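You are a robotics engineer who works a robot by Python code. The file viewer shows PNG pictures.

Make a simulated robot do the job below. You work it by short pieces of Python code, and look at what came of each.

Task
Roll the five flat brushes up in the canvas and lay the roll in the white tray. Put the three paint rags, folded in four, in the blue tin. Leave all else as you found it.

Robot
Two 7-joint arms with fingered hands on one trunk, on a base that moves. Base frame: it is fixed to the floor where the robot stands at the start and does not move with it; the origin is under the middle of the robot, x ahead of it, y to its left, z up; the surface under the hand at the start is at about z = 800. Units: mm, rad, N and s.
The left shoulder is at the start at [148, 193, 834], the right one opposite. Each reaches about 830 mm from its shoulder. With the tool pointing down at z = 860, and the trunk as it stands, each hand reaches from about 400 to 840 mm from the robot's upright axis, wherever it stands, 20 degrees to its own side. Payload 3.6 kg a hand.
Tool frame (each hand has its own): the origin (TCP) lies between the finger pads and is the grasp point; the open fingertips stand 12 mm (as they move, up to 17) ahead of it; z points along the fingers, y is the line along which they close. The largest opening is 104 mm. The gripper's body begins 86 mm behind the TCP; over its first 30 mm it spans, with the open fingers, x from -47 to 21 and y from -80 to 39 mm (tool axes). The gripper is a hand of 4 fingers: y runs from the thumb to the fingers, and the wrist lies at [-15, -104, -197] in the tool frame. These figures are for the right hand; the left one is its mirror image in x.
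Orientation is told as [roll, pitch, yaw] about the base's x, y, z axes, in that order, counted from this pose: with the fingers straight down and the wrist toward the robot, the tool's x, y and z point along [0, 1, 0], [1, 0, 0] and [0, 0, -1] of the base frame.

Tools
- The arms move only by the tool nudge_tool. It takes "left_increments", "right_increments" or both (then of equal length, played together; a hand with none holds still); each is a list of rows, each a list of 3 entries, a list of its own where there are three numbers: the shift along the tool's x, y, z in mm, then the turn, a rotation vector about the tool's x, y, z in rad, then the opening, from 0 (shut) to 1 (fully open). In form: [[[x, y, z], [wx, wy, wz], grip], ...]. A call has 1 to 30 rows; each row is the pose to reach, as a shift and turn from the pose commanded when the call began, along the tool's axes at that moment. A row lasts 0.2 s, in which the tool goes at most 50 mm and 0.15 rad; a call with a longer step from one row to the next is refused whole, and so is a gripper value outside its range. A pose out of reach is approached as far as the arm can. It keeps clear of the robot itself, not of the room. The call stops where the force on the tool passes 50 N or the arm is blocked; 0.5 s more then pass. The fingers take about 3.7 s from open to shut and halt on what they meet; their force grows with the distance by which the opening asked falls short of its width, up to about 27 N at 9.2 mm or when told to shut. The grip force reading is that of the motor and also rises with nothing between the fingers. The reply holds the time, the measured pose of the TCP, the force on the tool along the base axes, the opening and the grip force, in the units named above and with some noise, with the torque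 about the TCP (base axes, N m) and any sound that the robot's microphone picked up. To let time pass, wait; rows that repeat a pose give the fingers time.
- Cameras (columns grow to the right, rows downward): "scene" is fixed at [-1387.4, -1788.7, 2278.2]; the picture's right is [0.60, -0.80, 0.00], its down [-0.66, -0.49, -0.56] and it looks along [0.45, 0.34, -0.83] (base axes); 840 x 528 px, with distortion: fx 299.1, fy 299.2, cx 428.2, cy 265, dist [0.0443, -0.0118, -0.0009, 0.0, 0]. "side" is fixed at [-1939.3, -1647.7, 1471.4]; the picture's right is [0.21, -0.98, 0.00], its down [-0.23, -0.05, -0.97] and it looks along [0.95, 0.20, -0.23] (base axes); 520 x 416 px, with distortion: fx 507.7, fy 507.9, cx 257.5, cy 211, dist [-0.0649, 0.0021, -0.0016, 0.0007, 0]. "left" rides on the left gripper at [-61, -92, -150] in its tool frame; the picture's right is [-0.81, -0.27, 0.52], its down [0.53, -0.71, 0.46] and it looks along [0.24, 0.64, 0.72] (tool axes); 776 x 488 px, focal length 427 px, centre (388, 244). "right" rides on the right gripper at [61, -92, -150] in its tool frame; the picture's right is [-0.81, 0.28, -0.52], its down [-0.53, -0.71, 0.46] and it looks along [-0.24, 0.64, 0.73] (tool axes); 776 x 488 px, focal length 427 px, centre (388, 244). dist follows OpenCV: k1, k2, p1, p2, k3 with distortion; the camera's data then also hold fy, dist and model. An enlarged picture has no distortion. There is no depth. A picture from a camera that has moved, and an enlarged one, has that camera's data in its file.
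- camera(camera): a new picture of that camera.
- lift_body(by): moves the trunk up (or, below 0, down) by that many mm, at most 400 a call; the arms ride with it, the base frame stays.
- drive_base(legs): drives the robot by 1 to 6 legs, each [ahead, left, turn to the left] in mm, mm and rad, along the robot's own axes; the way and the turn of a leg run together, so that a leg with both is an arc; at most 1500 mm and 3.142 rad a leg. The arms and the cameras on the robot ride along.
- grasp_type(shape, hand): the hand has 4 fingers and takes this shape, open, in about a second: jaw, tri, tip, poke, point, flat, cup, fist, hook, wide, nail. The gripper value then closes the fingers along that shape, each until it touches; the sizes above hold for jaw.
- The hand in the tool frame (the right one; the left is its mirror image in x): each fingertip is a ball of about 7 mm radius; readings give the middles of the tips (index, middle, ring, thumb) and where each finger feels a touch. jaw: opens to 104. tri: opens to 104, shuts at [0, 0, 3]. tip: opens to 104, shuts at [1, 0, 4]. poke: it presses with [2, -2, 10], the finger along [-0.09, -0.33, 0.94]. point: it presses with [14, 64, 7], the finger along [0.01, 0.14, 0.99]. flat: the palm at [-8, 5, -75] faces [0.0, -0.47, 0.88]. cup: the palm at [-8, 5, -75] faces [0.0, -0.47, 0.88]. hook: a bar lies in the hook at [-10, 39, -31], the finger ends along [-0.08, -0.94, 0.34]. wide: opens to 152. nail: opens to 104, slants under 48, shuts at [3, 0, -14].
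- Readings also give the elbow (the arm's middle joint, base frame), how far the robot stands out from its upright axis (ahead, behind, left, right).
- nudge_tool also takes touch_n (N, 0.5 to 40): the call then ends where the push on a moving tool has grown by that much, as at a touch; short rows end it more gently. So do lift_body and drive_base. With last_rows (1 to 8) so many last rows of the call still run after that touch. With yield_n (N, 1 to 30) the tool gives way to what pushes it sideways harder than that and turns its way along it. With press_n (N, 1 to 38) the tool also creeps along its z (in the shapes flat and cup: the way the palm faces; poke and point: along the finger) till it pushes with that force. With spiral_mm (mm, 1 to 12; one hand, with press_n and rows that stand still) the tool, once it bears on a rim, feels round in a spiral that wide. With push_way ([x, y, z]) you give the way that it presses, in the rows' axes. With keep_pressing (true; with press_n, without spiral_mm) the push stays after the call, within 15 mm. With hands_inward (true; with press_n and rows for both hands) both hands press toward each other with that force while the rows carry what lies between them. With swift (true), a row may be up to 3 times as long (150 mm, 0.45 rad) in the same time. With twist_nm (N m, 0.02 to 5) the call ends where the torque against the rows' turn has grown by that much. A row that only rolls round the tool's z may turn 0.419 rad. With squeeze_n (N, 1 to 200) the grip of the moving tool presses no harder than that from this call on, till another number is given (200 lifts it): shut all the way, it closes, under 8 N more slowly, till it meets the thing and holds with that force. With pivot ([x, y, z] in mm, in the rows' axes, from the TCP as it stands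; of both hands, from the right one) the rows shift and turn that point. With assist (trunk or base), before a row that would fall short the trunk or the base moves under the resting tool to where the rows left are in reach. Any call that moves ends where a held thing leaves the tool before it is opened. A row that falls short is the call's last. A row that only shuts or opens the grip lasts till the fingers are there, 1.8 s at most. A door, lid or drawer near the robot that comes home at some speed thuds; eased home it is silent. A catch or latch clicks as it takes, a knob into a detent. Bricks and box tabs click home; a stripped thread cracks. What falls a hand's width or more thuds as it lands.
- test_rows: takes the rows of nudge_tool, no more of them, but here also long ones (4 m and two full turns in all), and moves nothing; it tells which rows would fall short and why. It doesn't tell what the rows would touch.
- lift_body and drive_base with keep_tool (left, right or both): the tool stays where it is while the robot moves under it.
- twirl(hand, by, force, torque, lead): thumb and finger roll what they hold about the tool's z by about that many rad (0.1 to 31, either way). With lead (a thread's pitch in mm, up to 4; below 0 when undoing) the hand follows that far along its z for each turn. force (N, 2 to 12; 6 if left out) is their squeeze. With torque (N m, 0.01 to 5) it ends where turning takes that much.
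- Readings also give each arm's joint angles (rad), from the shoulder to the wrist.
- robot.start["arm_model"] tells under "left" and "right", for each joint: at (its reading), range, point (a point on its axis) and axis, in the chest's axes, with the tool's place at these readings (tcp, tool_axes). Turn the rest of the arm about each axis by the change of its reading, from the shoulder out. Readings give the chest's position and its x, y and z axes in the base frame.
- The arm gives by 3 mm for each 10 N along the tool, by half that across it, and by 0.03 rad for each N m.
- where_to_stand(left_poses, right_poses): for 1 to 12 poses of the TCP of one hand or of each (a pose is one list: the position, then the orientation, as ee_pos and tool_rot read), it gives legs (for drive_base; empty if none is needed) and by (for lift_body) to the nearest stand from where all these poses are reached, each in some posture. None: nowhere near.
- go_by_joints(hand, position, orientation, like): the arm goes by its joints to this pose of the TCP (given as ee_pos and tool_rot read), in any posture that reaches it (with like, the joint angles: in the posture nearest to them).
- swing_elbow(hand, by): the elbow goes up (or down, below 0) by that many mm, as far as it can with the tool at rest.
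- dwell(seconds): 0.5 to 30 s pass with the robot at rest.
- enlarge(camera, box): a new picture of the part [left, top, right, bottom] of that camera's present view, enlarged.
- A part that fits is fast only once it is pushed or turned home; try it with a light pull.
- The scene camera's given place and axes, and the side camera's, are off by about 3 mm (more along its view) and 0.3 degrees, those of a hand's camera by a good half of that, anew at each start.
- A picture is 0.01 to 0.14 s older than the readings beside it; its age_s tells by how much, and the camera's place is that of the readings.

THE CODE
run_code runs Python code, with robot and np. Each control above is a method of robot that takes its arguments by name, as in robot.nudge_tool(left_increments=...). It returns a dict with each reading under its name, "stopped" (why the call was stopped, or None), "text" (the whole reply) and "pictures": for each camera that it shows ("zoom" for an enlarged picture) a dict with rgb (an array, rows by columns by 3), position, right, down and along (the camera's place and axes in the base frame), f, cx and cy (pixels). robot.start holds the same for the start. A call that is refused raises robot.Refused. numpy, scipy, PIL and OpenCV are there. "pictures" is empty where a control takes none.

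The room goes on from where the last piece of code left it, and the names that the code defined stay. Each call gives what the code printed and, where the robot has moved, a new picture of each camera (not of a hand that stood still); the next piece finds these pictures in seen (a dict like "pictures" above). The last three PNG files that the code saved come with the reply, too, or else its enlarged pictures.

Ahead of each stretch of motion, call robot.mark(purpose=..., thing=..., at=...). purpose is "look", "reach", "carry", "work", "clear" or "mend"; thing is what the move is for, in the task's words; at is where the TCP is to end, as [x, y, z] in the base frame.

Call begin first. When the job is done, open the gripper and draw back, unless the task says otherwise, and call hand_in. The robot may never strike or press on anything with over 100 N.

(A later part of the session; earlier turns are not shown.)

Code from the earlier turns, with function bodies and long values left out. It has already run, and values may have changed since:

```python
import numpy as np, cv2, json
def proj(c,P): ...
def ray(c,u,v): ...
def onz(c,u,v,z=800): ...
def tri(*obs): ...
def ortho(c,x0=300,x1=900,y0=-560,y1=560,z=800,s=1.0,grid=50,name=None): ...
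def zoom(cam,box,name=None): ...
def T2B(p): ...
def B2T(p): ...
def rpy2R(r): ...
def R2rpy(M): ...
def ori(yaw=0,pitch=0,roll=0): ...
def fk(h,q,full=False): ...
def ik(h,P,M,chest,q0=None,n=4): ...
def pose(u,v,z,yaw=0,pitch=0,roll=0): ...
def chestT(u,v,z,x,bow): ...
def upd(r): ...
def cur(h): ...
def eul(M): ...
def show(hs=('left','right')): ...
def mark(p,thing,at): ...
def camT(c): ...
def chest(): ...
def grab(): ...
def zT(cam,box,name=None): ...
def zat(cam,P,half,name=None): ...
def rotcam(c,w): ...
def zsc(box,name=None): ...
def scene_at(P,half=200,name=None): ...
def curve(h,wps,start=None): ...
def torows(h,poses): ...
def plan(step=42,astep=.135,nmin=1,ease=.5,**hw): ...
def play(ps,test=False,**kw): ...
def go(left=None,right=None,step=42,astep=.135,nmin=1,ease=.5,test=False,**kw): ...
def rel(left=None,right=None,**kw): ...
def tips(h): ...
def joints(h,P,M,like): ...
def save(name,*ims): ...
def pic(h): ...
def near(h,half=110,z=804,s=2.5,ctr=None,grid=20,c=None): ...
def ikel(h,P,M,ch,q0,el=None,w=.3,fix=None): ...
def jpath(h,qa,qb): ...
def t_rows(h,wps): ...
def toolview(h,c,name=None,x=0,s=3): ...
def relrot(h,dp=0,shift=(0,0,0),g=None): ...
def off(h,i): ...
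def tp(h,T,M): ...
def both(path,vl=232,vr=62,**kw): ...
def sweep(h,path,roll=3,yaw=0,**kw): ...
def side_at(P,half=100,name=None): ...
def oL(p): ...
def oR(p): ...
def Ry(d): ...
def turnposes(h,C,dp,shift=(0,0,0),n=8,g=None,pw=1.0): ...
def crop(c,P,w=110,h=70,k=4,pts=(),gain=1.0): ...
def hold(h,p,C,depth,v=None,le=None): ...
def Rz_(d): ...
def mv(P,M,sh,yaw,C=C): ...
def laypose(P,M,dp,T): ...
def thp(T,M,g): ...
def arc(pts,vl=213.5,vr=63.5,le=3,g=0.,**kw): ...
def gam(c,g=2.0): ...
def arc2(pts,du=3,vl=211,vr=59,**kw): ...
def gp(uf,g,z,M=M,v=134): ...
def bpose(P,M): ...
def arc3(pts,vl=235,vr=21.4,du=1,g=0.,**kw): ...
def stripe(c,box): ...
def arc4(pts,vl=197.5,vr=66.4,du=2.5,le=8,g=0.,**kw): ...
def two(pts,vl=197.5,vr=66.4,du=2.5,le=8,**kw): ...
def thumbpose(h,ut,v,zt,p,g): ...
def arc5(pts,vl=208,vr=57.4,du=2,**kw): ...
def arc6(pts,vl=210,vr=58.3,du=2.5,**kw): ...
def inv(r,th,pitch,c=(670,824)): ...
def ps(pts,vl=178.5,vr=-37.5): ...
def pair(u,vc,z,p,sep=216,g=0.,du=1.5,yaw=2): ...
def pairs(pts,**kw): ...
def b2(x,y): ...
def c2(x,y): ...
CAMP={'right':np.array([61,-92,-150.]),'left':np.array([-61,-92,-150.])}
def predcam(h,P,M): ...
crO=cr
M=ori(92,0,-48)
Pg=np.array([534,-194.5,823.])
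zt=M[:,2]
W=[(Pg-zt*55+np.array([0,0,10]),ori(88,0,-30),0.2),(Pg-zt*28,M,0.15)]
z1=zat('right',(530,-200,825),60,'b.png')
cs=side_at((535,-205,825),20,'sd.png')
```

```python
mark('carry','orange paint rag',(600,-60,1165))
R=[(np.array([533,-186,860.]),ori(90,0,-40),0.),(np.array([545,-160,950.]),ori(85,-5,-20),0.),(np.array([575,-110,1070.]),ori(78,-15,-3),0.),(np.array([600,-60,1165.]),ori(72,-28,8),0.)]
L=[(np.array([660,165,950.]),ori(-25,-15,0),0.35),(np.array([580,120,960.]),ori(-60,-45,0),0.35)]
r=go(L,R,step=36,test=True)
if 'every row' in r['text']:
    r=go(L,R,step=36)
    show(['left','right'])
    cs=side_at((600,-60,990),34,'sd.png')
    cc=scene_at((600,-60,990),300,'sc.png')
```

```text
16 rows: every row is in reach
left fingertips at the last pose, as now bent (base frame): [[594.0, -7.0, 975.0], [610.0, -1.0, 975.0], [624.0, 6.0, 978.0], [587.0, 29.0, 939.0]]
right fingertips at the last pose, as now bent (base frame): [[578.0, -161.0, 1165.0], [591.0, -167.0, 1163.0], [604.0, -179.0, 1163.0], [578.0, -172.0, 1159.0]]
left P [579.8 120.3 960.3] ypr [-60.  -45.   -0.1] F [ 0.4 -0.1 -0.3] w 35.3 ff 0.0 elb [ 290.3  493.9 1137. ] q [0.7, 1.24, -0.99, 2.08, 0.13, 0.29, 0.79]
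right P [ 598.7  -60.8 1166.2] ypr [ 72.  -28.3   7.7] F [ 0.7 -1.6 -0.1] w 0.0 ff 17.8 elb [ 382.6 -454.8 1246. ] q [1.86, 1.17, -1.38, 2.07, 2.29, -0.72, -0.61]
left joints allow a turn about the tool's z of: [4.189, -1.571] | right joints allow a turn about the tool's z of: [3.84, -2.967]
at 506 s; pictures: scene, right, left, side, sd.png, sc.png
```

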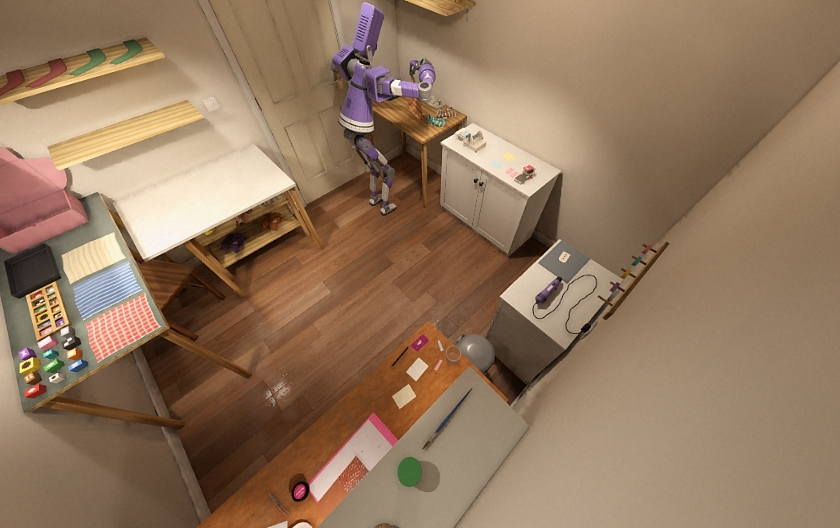

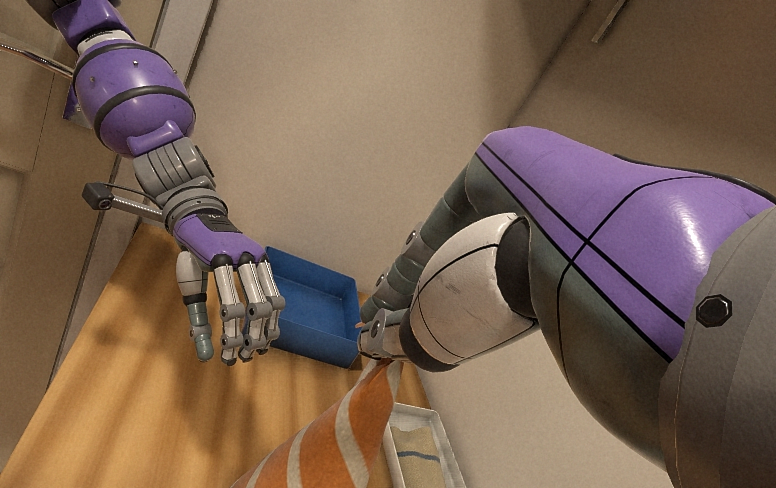

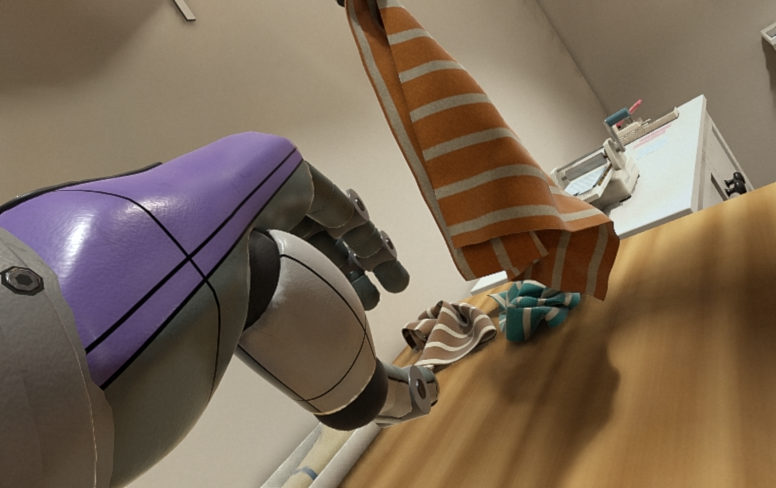

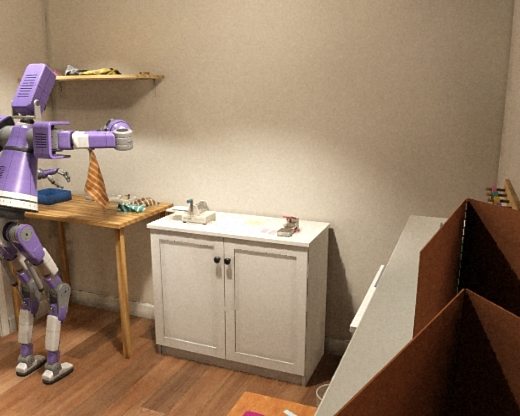

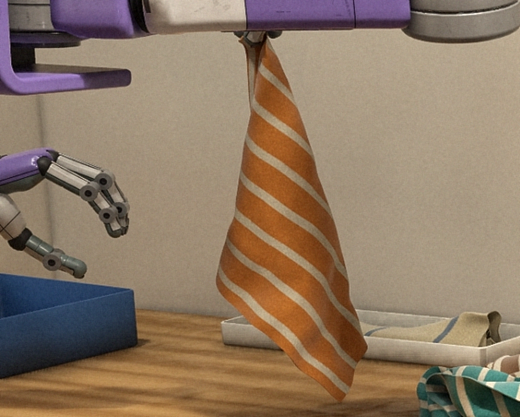

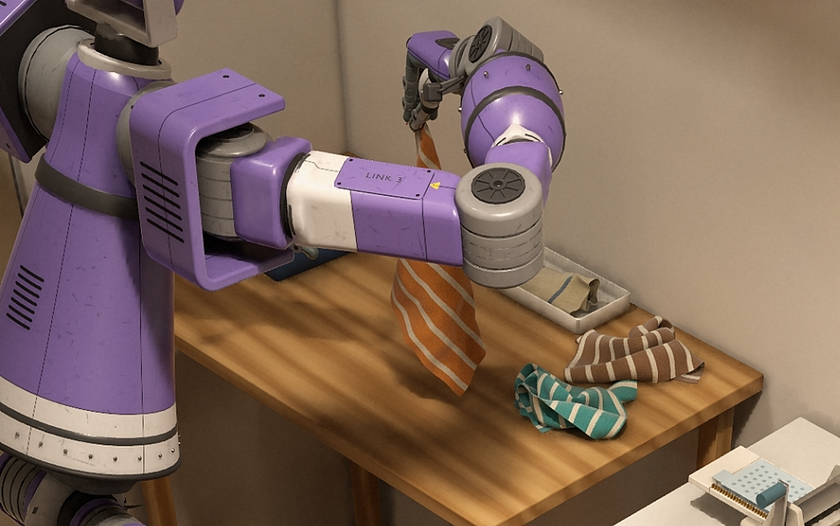

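```python
cl=pic('left')
zl=zat('left',(600,-30,930),90,'a.png')
zs=side_at((600,-50,930),100,'b.png')
print(tri((cl,455,248),(cs,216,284)))
print(tri((cl,603,300),(cs,343,401)))
# stripe ends on the crossing edge
for a,b in [((448,233),(219,273)),((435,195),(227,243)),((424,155),(236,210)),((410,116),(241,178))]: print(tri((cl,*a),(cs,*b)))
```

```text
(array([611.7,   6.9, 942.4]), [np.float64(14.535186000706853), np.float64(14.535186000706819)])
(array([ 609.2, -126.3,  828.1]), [np.float64(1.0451679534990967), np.float64(1.0451679534992422)])
(array([612.2,   3.5, 953. ]), [np.float64(14.673772351121103), np.float64(14.673772351121134)])
(array([611.9,  -7.1, 980.4]), [np.float64(13.331564304173291), np.float64(13.331564304173156)])
(array([ 610.8,  -20.1, 1009.9]), [np.float64(11.30521947560807), np.float64(11.305219475607803)])
(array([ 609. ,  -29.2, 1039.3]), [np.float64(10.604728122030151), np.float64(10.604728122030169)])
at 506 s; pictures: a.png, b.png
```

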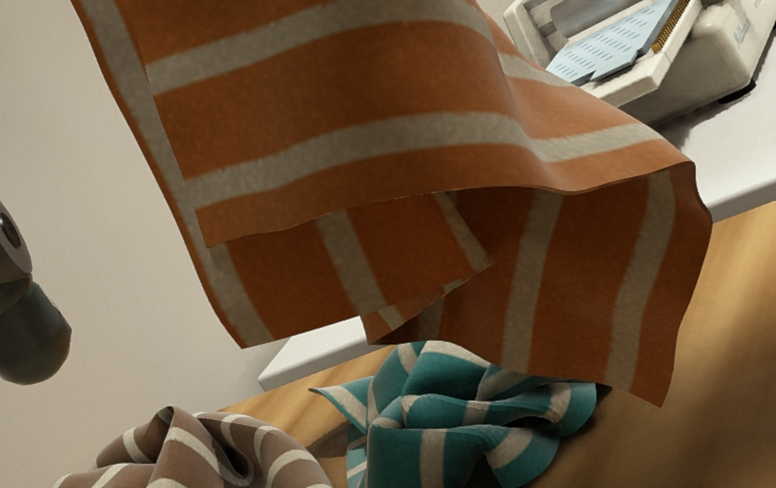

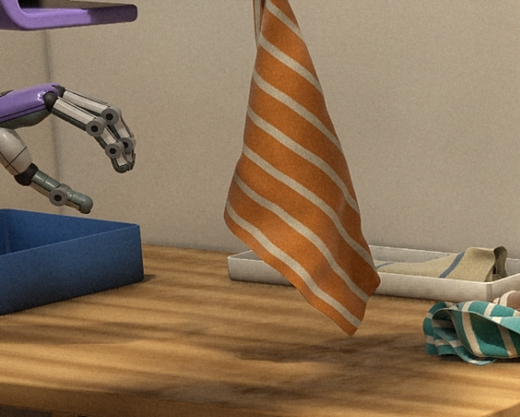

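```python
print(zl['position'].round(0), zl['f'])
# bottom edge of the flap in the zoom
edge=[(207,247),(260,233),(320,214),(380,200),(450,190),(520,187),(570,191),(620,181),(690,161)]
for p in edge:
    q,e=tri((zl,*p),(zs,223,217)); print(p,q.round(0),np.round(e,1))
d=ray(zl,207,247)
for t in (300,315,330,345,360):
    P=zl['position']+d*t; print(t,P.round(0),np.linalg.norm(P-np.array([601,-61,1161])).round(0), proj(zs,P)[0].round(0), proj(pic('right'),P)[0].round(0))
a=ray(zl,192,193); b=ray(zl,149,81); print('ang',np.arccos(a@b), 30.7/np.arccos(a@b))
```

```text
[ 442.  238. 1001.] 1319.3
(207, 247) [613.   7. 943.] [13.6 13.6]
(260, 233) [605.   0. 942.] [10.7 10.7]
(320, 214) [595.  -8. 941.] [7.7 7.7]
(380, 200) [586. -15. 940.] [4.3 4.3]
(450, 190) [576. -23. 938.] [0.1 0.1]
(520, 187) [567. -29. 935.] [4.9 4.9]
(570, 191) [561. -33. 933.] [8.7 8.7]
(620, 181) [554. -38. 932.] [11.4 11.4]
(690, 161) [543. -45. 931.] [14.8 14.8]
300 [620.   1. 955.] 216.0 [234. 188.] [255. 484.]
315 [629. -10. 953.] 216.0 [251. 190.] [265. 503.]
330 [638. -22. 951.] 217.0 [268. 192.] [275. 522.]
345 [647. -34. 948.] 219.0 [285. 193.] [286. 542.]
360 [656. -46. 946.] 223.0 [302. 195.] [297. 563.]
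ang 0.08990182298996242 341.4836204536994
at 506 s; pictures: none, as the robot has not moved
```

```python
for y,p,ro in [(-75,0,-50),(-60,0,-55),(-70,-15,-50),(-45,0,-60)]:
    M=ori(y,p,ro)
    print((y,p,ro),'z',M[:,2].round(2),'y',M[:,1].round(2),'wrist',(np.array([626,-18,960])+M@np.array([15,-104,-197])).round(0),'cam',(np.array([626,-18,960])+M@CAMP['left']).round(0))
    r=go(left=[(np.array([650,80,975.]),ori(y,-20,ro*.5),0.25),(np.array([690,5,975.]),M,0.22),(np.array([626,-18,960.]),M,0.22)],test=True)
```

```text
(-75, 0, -50) z [-0.7 -0.2 -0.6] y [ 0.3 -1.   0. ] wrist [ 754.  124. 1075.] cam [ 675.   90. 1103.]
19 rows: left hand would fall short: row 15 (row 15: the arm is stretched; short by 9.0 mm and 0.017 rad; another posture of the arm reaches the last pose; with assist the robot looks for a place from which the rows are in reach)
left fingertips at the last pose, as now bent (base frame): [[609.0, -156.0, 962.0], [620.0, -155.0, 949.0], [633.0, -155.0, 939.0], [609.0, -104.0, 958.0]]
(-60, 0, -55) z [-0.7 -0.4 -0.6] y [ 0.5 -0.9  0. ] wrist [ 721.  157. 1061.] cam [ 656.  106. 1096.]
19 rows: every row is in reach
left fingertips at the last pose, as now bent (base frame): [[616.0, -156.0, 962.0], [625.0, -153.0, 948.0], [637.0, -149.0, 938.0], [602.0, -106.0, 958.0]]
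(-70, -15, -50) z [-0.7 -0.4 -0.6] y [ 0.3 -0.9  0.3] wrist [ 732.  159. 1044.] cam [ 654.  126. 1074.]
16 rows: every row is in reach
left fingertips at the last pose, as now bent (base frame): [[611.0, -154.0, 968.0], [622.0, -156.0, 955.0], [636.0, -157.0, 946.0], [607.0, -106.0, 951.0]]
(-45, 0, -60) z [-0.6 -0.6 -0.5] y [ 0.7 -0.7  0. ] wrist [ 678.  181. 1046.] cam [ 631.  117. 1088.]
19 rows: every row is in reach
left fingertips at the last pose, as now bent (base frame): [[623.0, -154.0, 963.0], [630.0, -149.0, 948.0], [640.0, -144.0, 936.0], [597.0, -110.0, 958.0]]
at 506 s; pictures: scene, side
```

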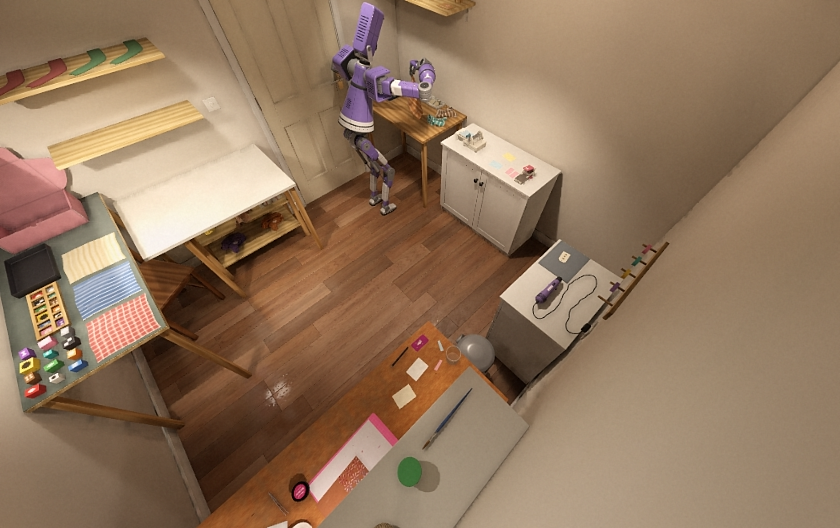

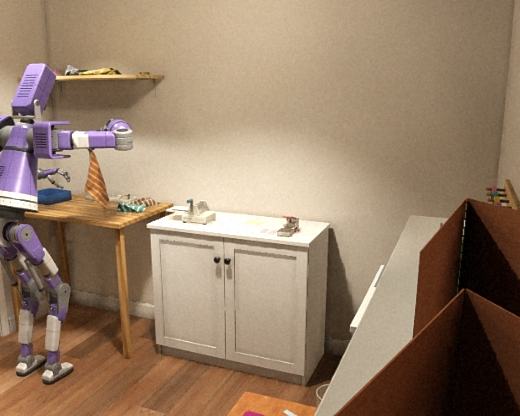

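```python
zl0=zl
M=ori(-60,-8,-55)
mark('reach','orange paint rag',(685,15,975))
r=go(left=[(np.array([645,80,972.]),ori(-60,-25,-28),0.28),(np.array([685,15,975.]),M,0.22)],step=30,squeeze_n=18)
show(['left'])
zl=zat('left',(635,-20,950),70,'a.png')
zs=side_at((630,-30,950),100,'b.png')
```

```text
left P [684.8  14.6 975.6] ypr [-59.9  -8.  -55. ] F [ 0.6 -0.1 -0.2] w 23.0 ff 0.0 elb [ 523.7  294.5 1176. ] q [1.7, 0.37, -1.89, 0.83, -0.16, 1.24, 2.3]
left joints allow a turn about the tool's z of: [0.175, -0.698]
at 509 s; pictures: scene, left, side, a.png, b.png
```

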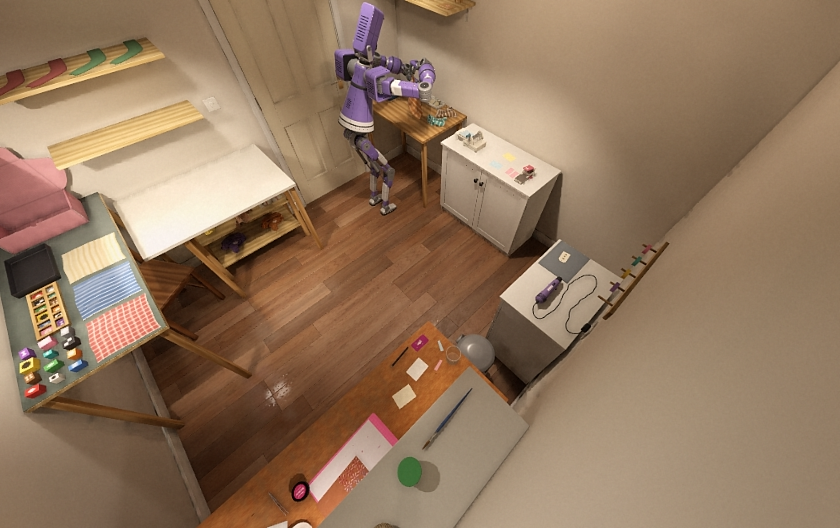

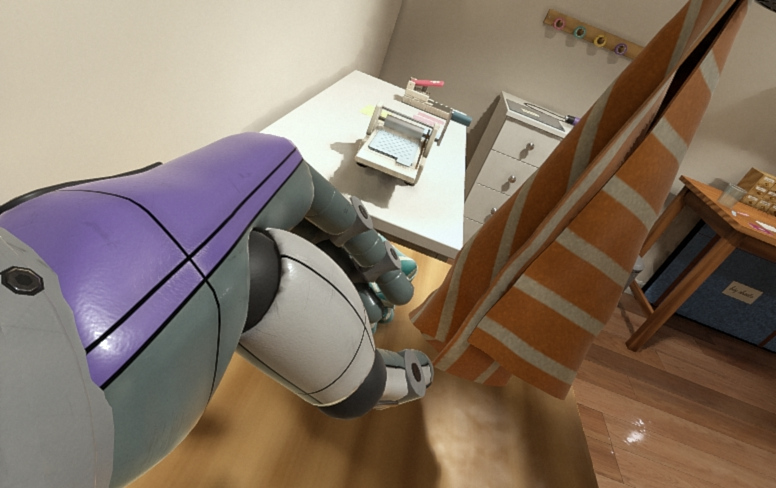

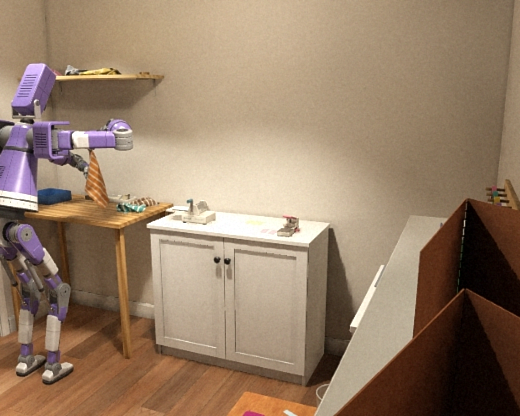

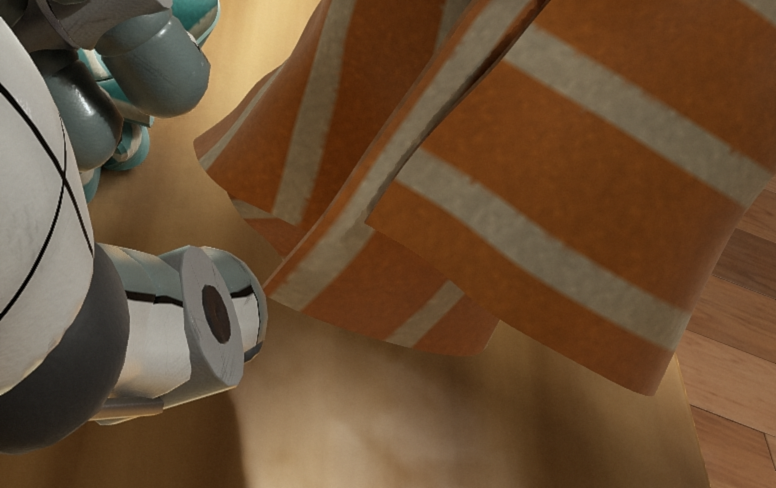

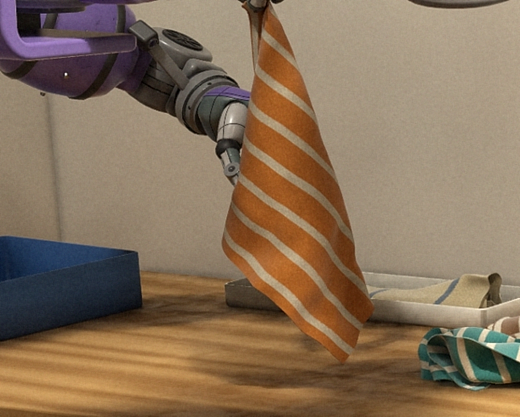

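```python
print('o2',tri((zl0,207,247),(zl,366,220)))
print('o2 s8',tri((zl0,192,193),(zl,410,163)))
print('o2 s7',tri((zl0,149,81),(zl,517,43)))
print('o1',tri((zl0,243,348),(zl,266,296)))
print('o1 s2',tri((zl0,376,311),(zl,400,343)))
print('o1 fold',tri((zl0,493,264),(zl,481,354)))
print('fold',tri((zl0,450,190),(zl,655,395)))
print(tips('left').round(0))
```

```text
o2 (array([639.8, -24. , 950.2]), [np.float64(0.012154813659880609), np.float64(0.012154813659947692)])
o2 s8 (array([637.2, -27.6, 963.3]), [np.float64(0.11965897282545922), np.float64(0.1196589728254375)])
o2 s7 (array([631.5, -30.7, 992.6]), [np.float64(0.021867109388597417), np.float64(0.02186710938858687)])
o1 (array([648.4, -24.8, 922.6]), [np.float64(0.1873624328466093), np.float64(0.18736243284653795)])
o1 s2 (array([616.1, -34.5, 915.1]), [np.float64(0.3997326508839758), np.float64(0.39973265088391935)])
o1 fold (array([592.4, -49. , 908.8]), [np.float64(2.272741072223174), np.float64(2.2727410722232353)])
fold (array([575.6, -21.6, 938.2]), [np.float64(0.13070849112660426), np.float64(0.13070849112662233)])
[[688.  -4. 981.]
 [698.  -1. 967.]
 [709.   4. 957.]
 [673.  29. 972.]]
at 509 s; pictures: none, as the robot has not moved
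```

```python
M=ori(-68,0,-60); Pg=np.array([639.5,-28.3,930.5]); b=np.array([.93,.28,.22])
W=[(Pg+b*32,M,0.17),(Pg,M,0.17)]
r=go(left=W,step=14,test=True)
if 'every row' in r['text']:
    mark('reach','orange paint rag',Pg)
    r=go(left=W,step=14)
    zl=zat('left',(640,-28,935),60,'a.png')
    r=rel(left=[((0,0,0),0.),((0,0,0),0.)])
    show(['left','right']); print(tips('left').round(0))
    zl=zat('left',(640,-28,935),60,'b.png')
```

```text
8 rows: left hand would fall short: row 4, 5 (row 4: the arm is stretched; short by 12.0 mm and 0.052 rad; another posture of the arm reaches the last pose; with assist the robot looks for a place from which the rows are in reach)
left fingertips at the last pose, as now bent (base frame): [[623.0, -161.0, 933.0], [631.0, -159.0, 918.0], [642.0, -158.0, 906.0], [619.0, -124.0, 928.0]]
at 509 s; pictures: scene, side
```

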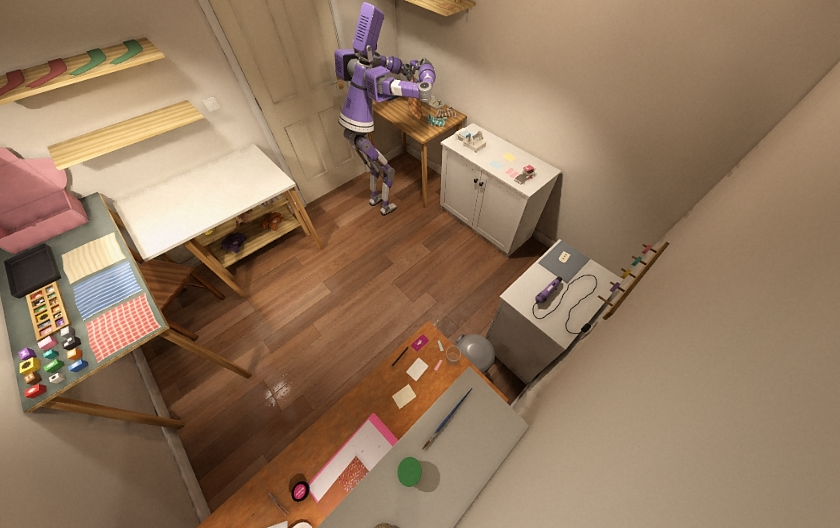

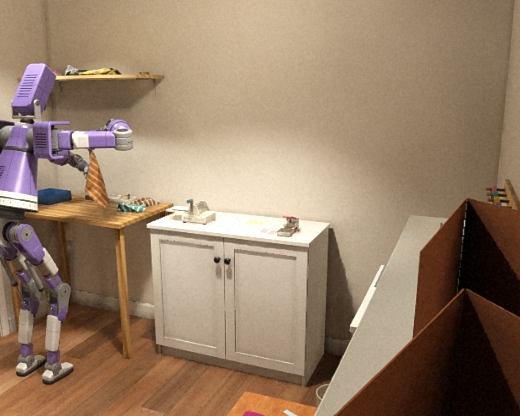

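```python
def ok(left=None,right=None,**kw):
    import io,contextlib
    f=io.StringIO()
    with contextlib.redirect_stdout(f): r=go(left,right,test=True,**kw)
    g='every row is in reach' in r['text']
    if not g: print(r['text'].split('\n')[0])
    return g
M=ori(-57,-6,-57)
W=[(Pg+b*27,M,0.18),(Pg,M,0.18)]
if ok(left=W,step=14):
    mark('reach','orange paint rag',Pg)
    r=go(left=W,step=14)
    zl=zat('left',(640,-28,935),60,'a.png')
    r=rel(left=[((0,0,0),0.),((0,0,0),0.)])
    show(['left','right']); print(tips('left').round(0))
    zl=zat('left',(640,-28,935),60,'b.png')
```

```text
left P [640.2 -28.3 929.9] ypr [-56.9  -6.1 -56.9] F [ 0.7 -0.4  0. ] w 0.0 ff 18.3 elb [ 514.9  304.1 1155. ] q [1.63, 0.4, -1.9, 1.07, -0.17, 0.98, 2.31]
right P [ 598.6  -60.9 1166. ] ypr [ 72.  -28.3   7.7] F [ 0.5 -1.3 -0.4] w 0.0 ff 17.8 elb [ 382.6 -454.8 1246. ] q [1.86, 1.17, -1.38, 2.07, 2.29, -0.72, -0.61]
left_mean force: [0.38, -0.54, -0.17] | right_mean force: [0.3, -1.53, -0.21] | left joints allow a turn about the tool's z of: [0.524, -0.698]
[[639. -37. 929.]
 [643. -25. 919.]
 [653. -22. 908.]
 [639. -27. 928.]]
at 514 s; pictures: scene, left, side, a.png, b.png
```

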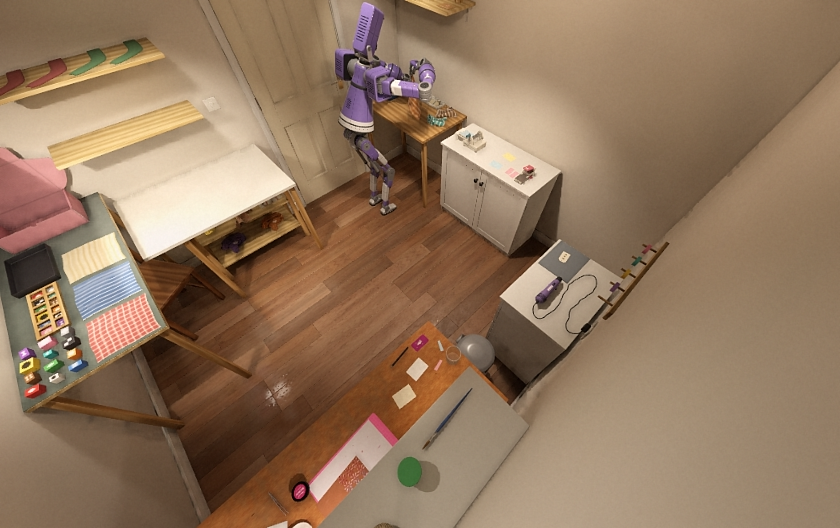

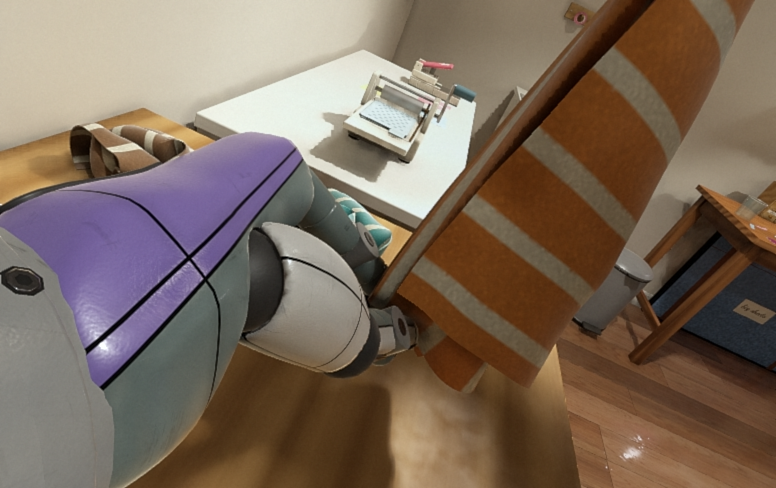

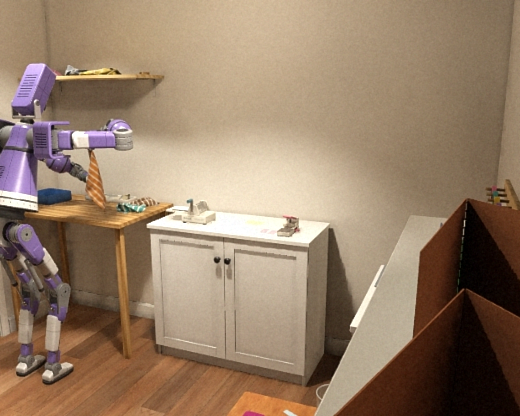

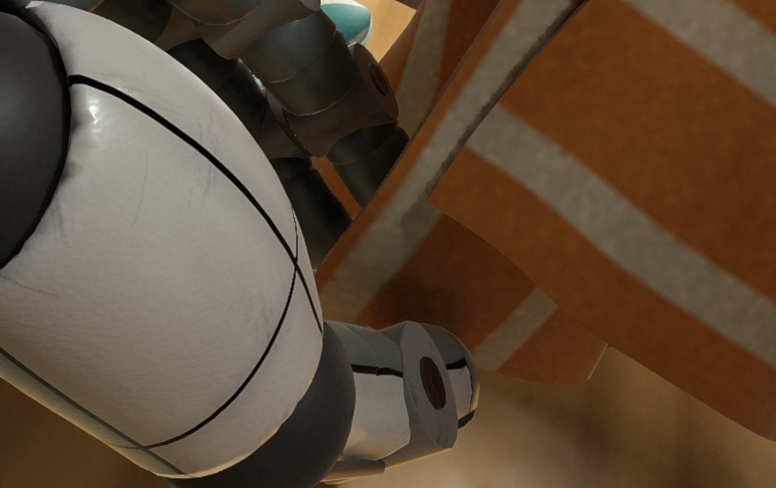

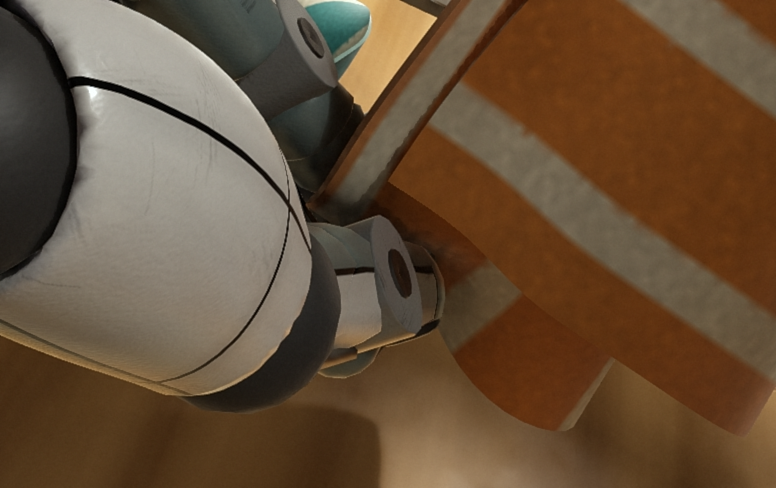

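```python
def sheet(v,z,sep=234,ur=505,yl=-70,yr=80,g=0.,pl=0,pr=0,rl=0,rr=0,dv=0):
    return (np.array([ur+sep,v+dv,z],float),ori(yl,pl,rl),g),(np.array([ur,v,z],float),ori(yr,pr,rr),g)
def sheets(q,**kw):
    return go([a for a,b in q],[b for a,b in q],**kw)
mid=((np.array([705,-38,1020.]),ori(-62,-5,-28),0.),(np.array([558,-58,1140.]),ori(76,-18,5),0.))
q=[mid,sheet(-50,1065,pr=-10)]
full=q+[sheet(-45,1025),sheet(40,950),sheet(110,915),sheet(60,900),sheet(-20,860),sheet(-50,818)]
if ok([a for a,b in full],[b for a,b in full]):
    mark('work','orange paint rag',(622,-50,1065))
    r=sheets(q,step=24)
    show(['left','right'])
    zs=side_at((620,-50,940),100,'b.png')
    cc=scene_at((620,-50,940),260,'sc.png')
```

```text
left P [ 738.6  -50.2 1065. ] ypr [-70.2   0.1  -0.1] F [-1.4 -0.3  0.1] w 0.0 ff 18.2 elb [ 523.3  246.7 1356. ] q [2.31, 0.2, -2.21, 1.32, -0.64, 0.61, 2.55]
right P [ 505.3  -50.3 1065.8] ypr [80.2 -9.9  0.1] F [ 1.6 -0.1  0.4] w 0.0 ff 18.5 elb [ 383.4 -453.7 1253. ] q [1.94, 1.17, -1.64, 2.43, 1.7, -0.73, -0.2]
left joints allow a turn about the tool's z of: [0.873, -0.349] | right joints allow a turn about the tool's z of: [0.175, -3.491]
at 519 s; pictures: scene, right, left, side, b.png, sc.png
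```

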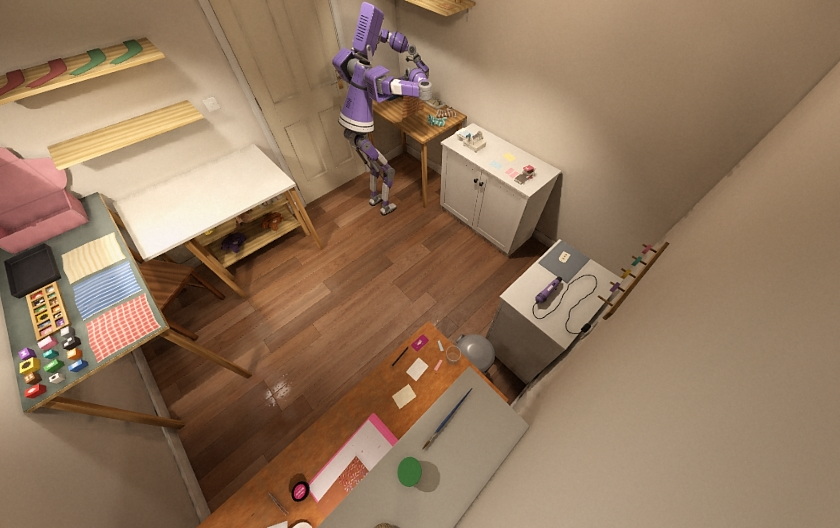

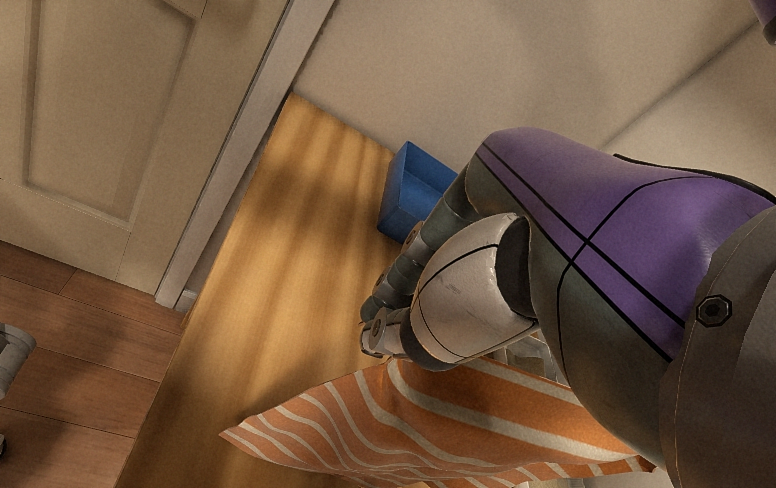

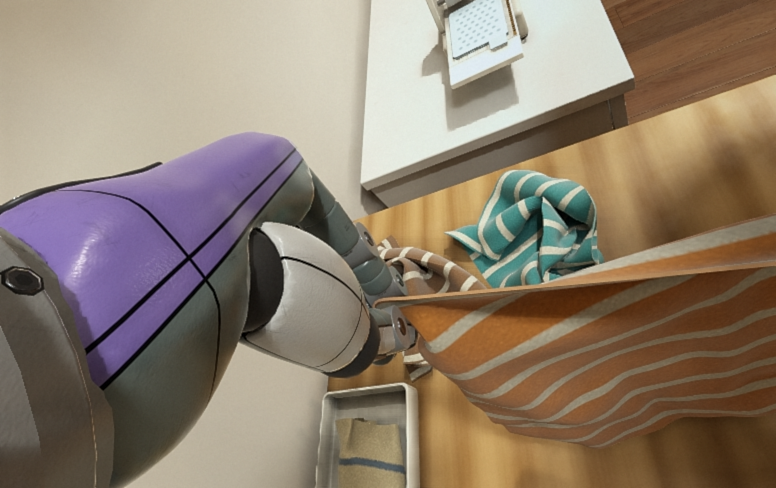

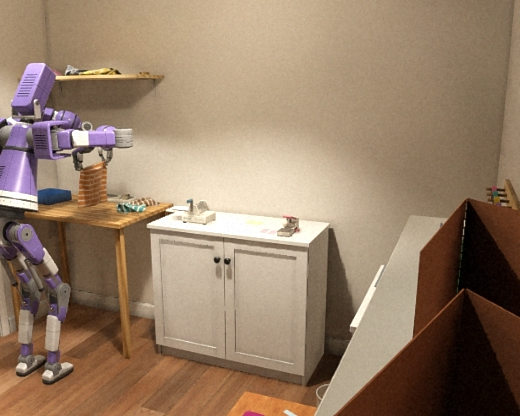

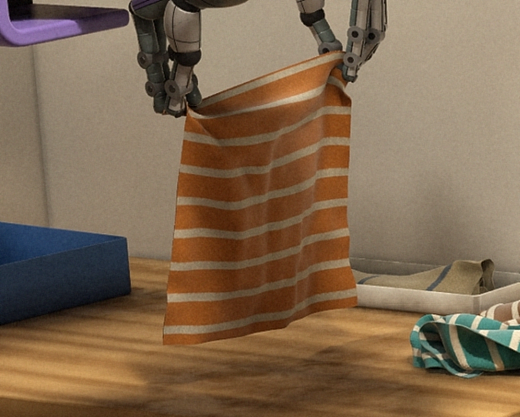

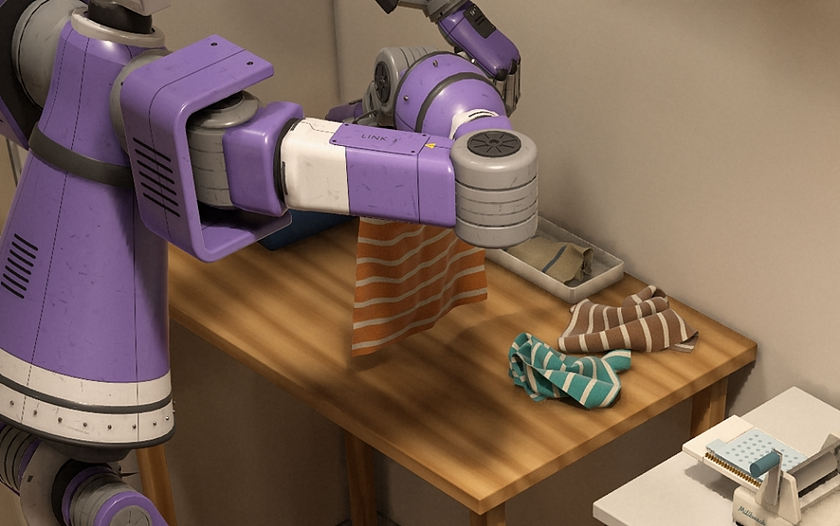

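```python
cr=pic('right'); cl=pic('left')
print('near',tri((zs,163,345),(cr,219,434)), tri((zs,163,345),(cc,352,357)))
print('far',tri((zs,357,307),(cc,487,298)))
print('top far', tri((zs,343,50),(cl,378,300)))
print(proj(cl,(745,-60,840)))
```

```text
near (array([496.8, -31. , 848.6]), [np.float64(1.268564659439832), np.float64(1.2685646594397144)]) (array([495.3, -35.3, 848. ]), [np.float64(3.8127615962490244), np.float64(3.8127615962486776)])
far (array([752. , -35.3, 831.8]), [np.float64(1.1617714646219597), np.float64(1.161771464621751)])
top far (array([ 736. ,  -54.8, 1082.5]), [np.float64(0.4224864266344451), np.float64(0.4224864266343814)])
(array([523.8, 401.1]), np.float64(354.45712048342875))
at 519 s; pictures: none, as the robot has not moved
```

```python
def sh(v,zl,dz=16,sep=231,ur=506,yl=-70,yr=80,g=0.,pl=0,pr=0,dv=0,gr=None):
    return (np.array([ur+sep,v,zl],float),ori(yl,pl,0),g),(np.array([ur,v+dv,zl-dz],float),ori(yr,pr,0),g if gr is None else gr)
q=[sh(-78,1050,12,pr=-8),sh(-62,1030,pr=-6),sh(-15,1000,pr=-4),sh(45,958),sh(95,922),sh(108,914)]
if ok([a for a,b in q],[b for a,b in q]):
    mark('work','orange paint rag',(622,108,906))
    r=sheets(q,step=22)
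    show(['left','right'])
    zs=side_at((620,20,850),100,'b.png')
    cc=scene_at((620,20,850),260,'sc.png')
```

```text
left P [738.5 108.2 914.2] ypr [-70.2   0.1  -0.1] F [-1.5 -0.2 -0.5] w 0.0 ff 18.2 elb [ 509.4  350.9 1256.9] q [2.0, 0.55, -2.21, 1.35, -0.7, 0.53, 2.15]
right P [506.8 108.3 898.2] ypr [79.9  0.   0. ] F [ 1.5 -0.   0.5] w 0.0 ff 17.5 elb [ 511.6 -281.  1150. ] q [1.59, 0.43, -1.77, 2.06, 0.9, -0.81, 0.41]
left joints allow a turn about the tool's z of: [1.047, -0.349] | right joints allow a turn about the tool's z of: [2.443, -3.316]
at 524 s; pictures: scene, right, left, side, b.png, sc.png
```

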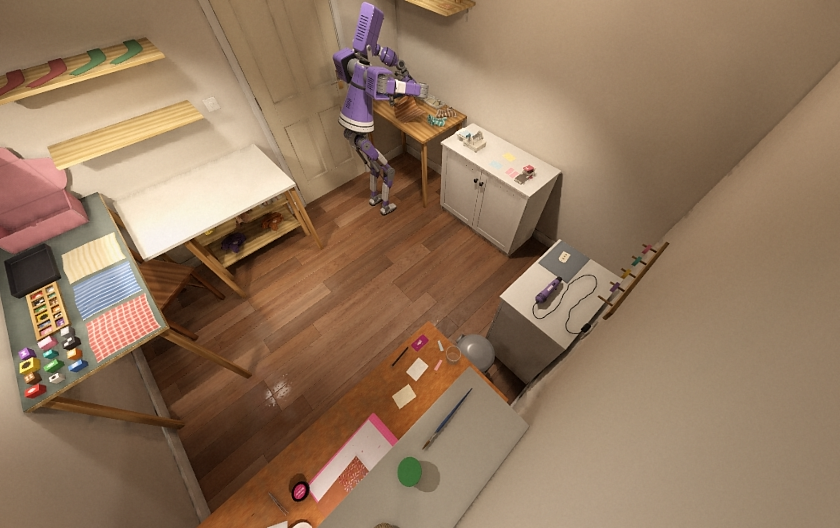

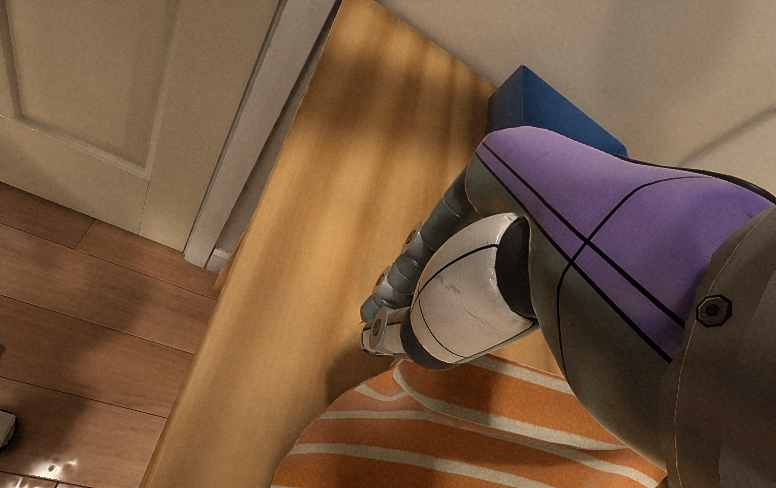

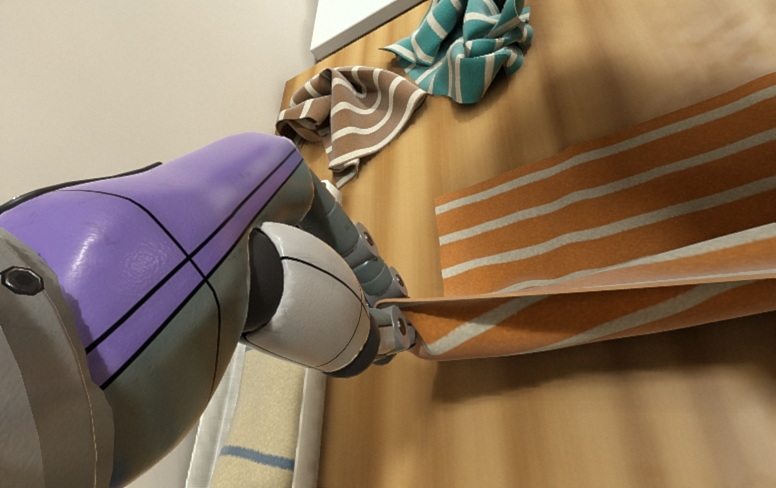

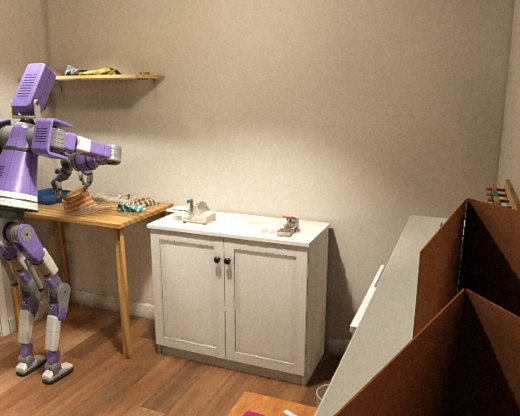

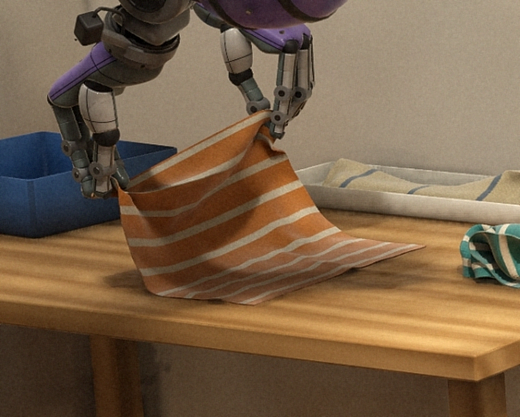

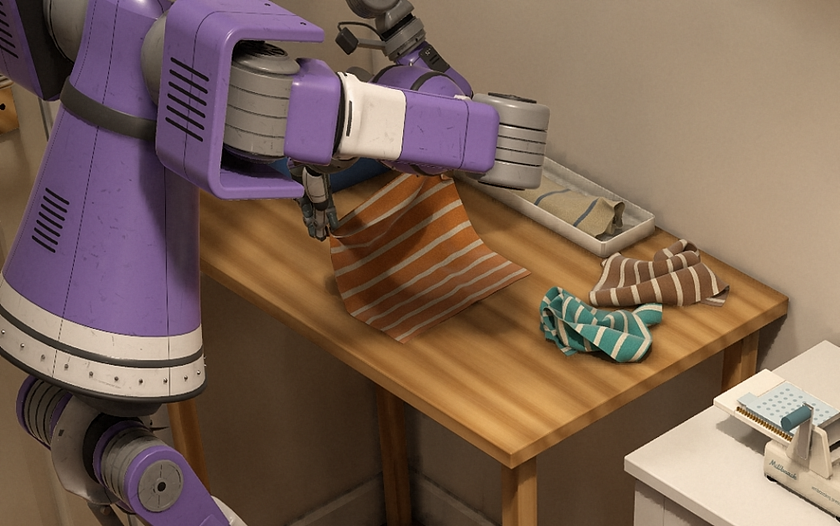

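```python
cl=pic('left')
print('far',onz(cl,434,199,802),onz(cc,531,272,802),tri((cl,434,199),(zs,427,245)))
print('near',onz(cc,403,343,802),tri((cc,403,343),(zs,256,305)),onz(zs,256,305,802))
print(onz(cl,775,72,802))
save('o.png',ortho(cl,460,800,-120,160,z=802,s=2.5,grid=20),ortho(cc,460,800,-120,160,z=802,s=2.5,grid=20))
```

```text
far [765.2 -44.3 802. ] [766.2 -45.2 802. ] (array([766.3, -45.9, 801. ]), [np.float64(0.7602229402182754), np.float64(0.7602229402183942)])
near [513.4 -56.9 802. ] (array([514.3, -56.3, 801.2]), [np.float64(0.40463083965868213), np.float64(0.4046308396584681)]) [511.3 -59.5 802. ]
[536.7 -53.6 802. ]
at 524 s; pictures: o.png
```

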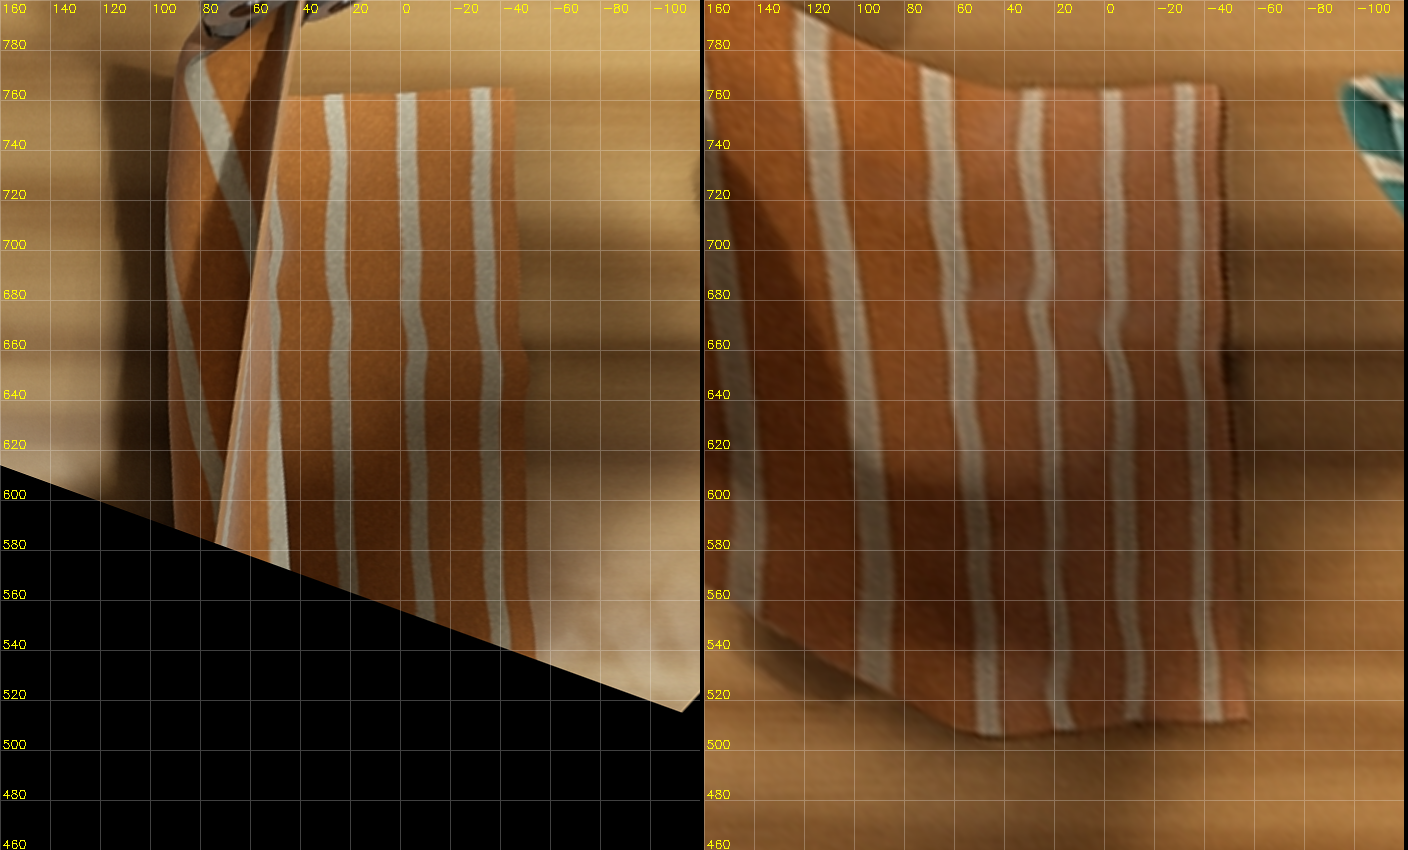

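```python
def sh2(vl,zl,vr,zr,ul,ur,pl,pr,g=0.,yl=-72,yr=82):
    return (np.array([ul,vl,zl],float),ori(yl,pl,0),g),(np.array([ur,vr,zr],float),ori(yr,pr,0),g)
q=[sh2(72,908,66,898,744,513,4,-5),sh2(22,886,16,880,749,519,12,-14),sh2(-18,852,-23,850,752,522,20,-22),sh2(-38,828,-44,828,753,523,24,-28)]
if ok([a for a,b in q],[b for a,b in q]):
    mark('work','orange paint rag',(638,-41,828))
    r=sheets(q,step=18)
    show(['left','right'])
    zs=side_at((630,0,820),100,'b.png')
    cc=scene_at((630,0,820),260,'sc.png')
```

```text
left hand would fall short: row 6 (row 6: the arm is stretched; short by 8.0 mm and 0.017 rad; the last pose is in reach with the trunk moved by -100.0 mm; with assist the robot looks for a place from which the rows are in reach)
at 524 s; pictures: scene, side
```

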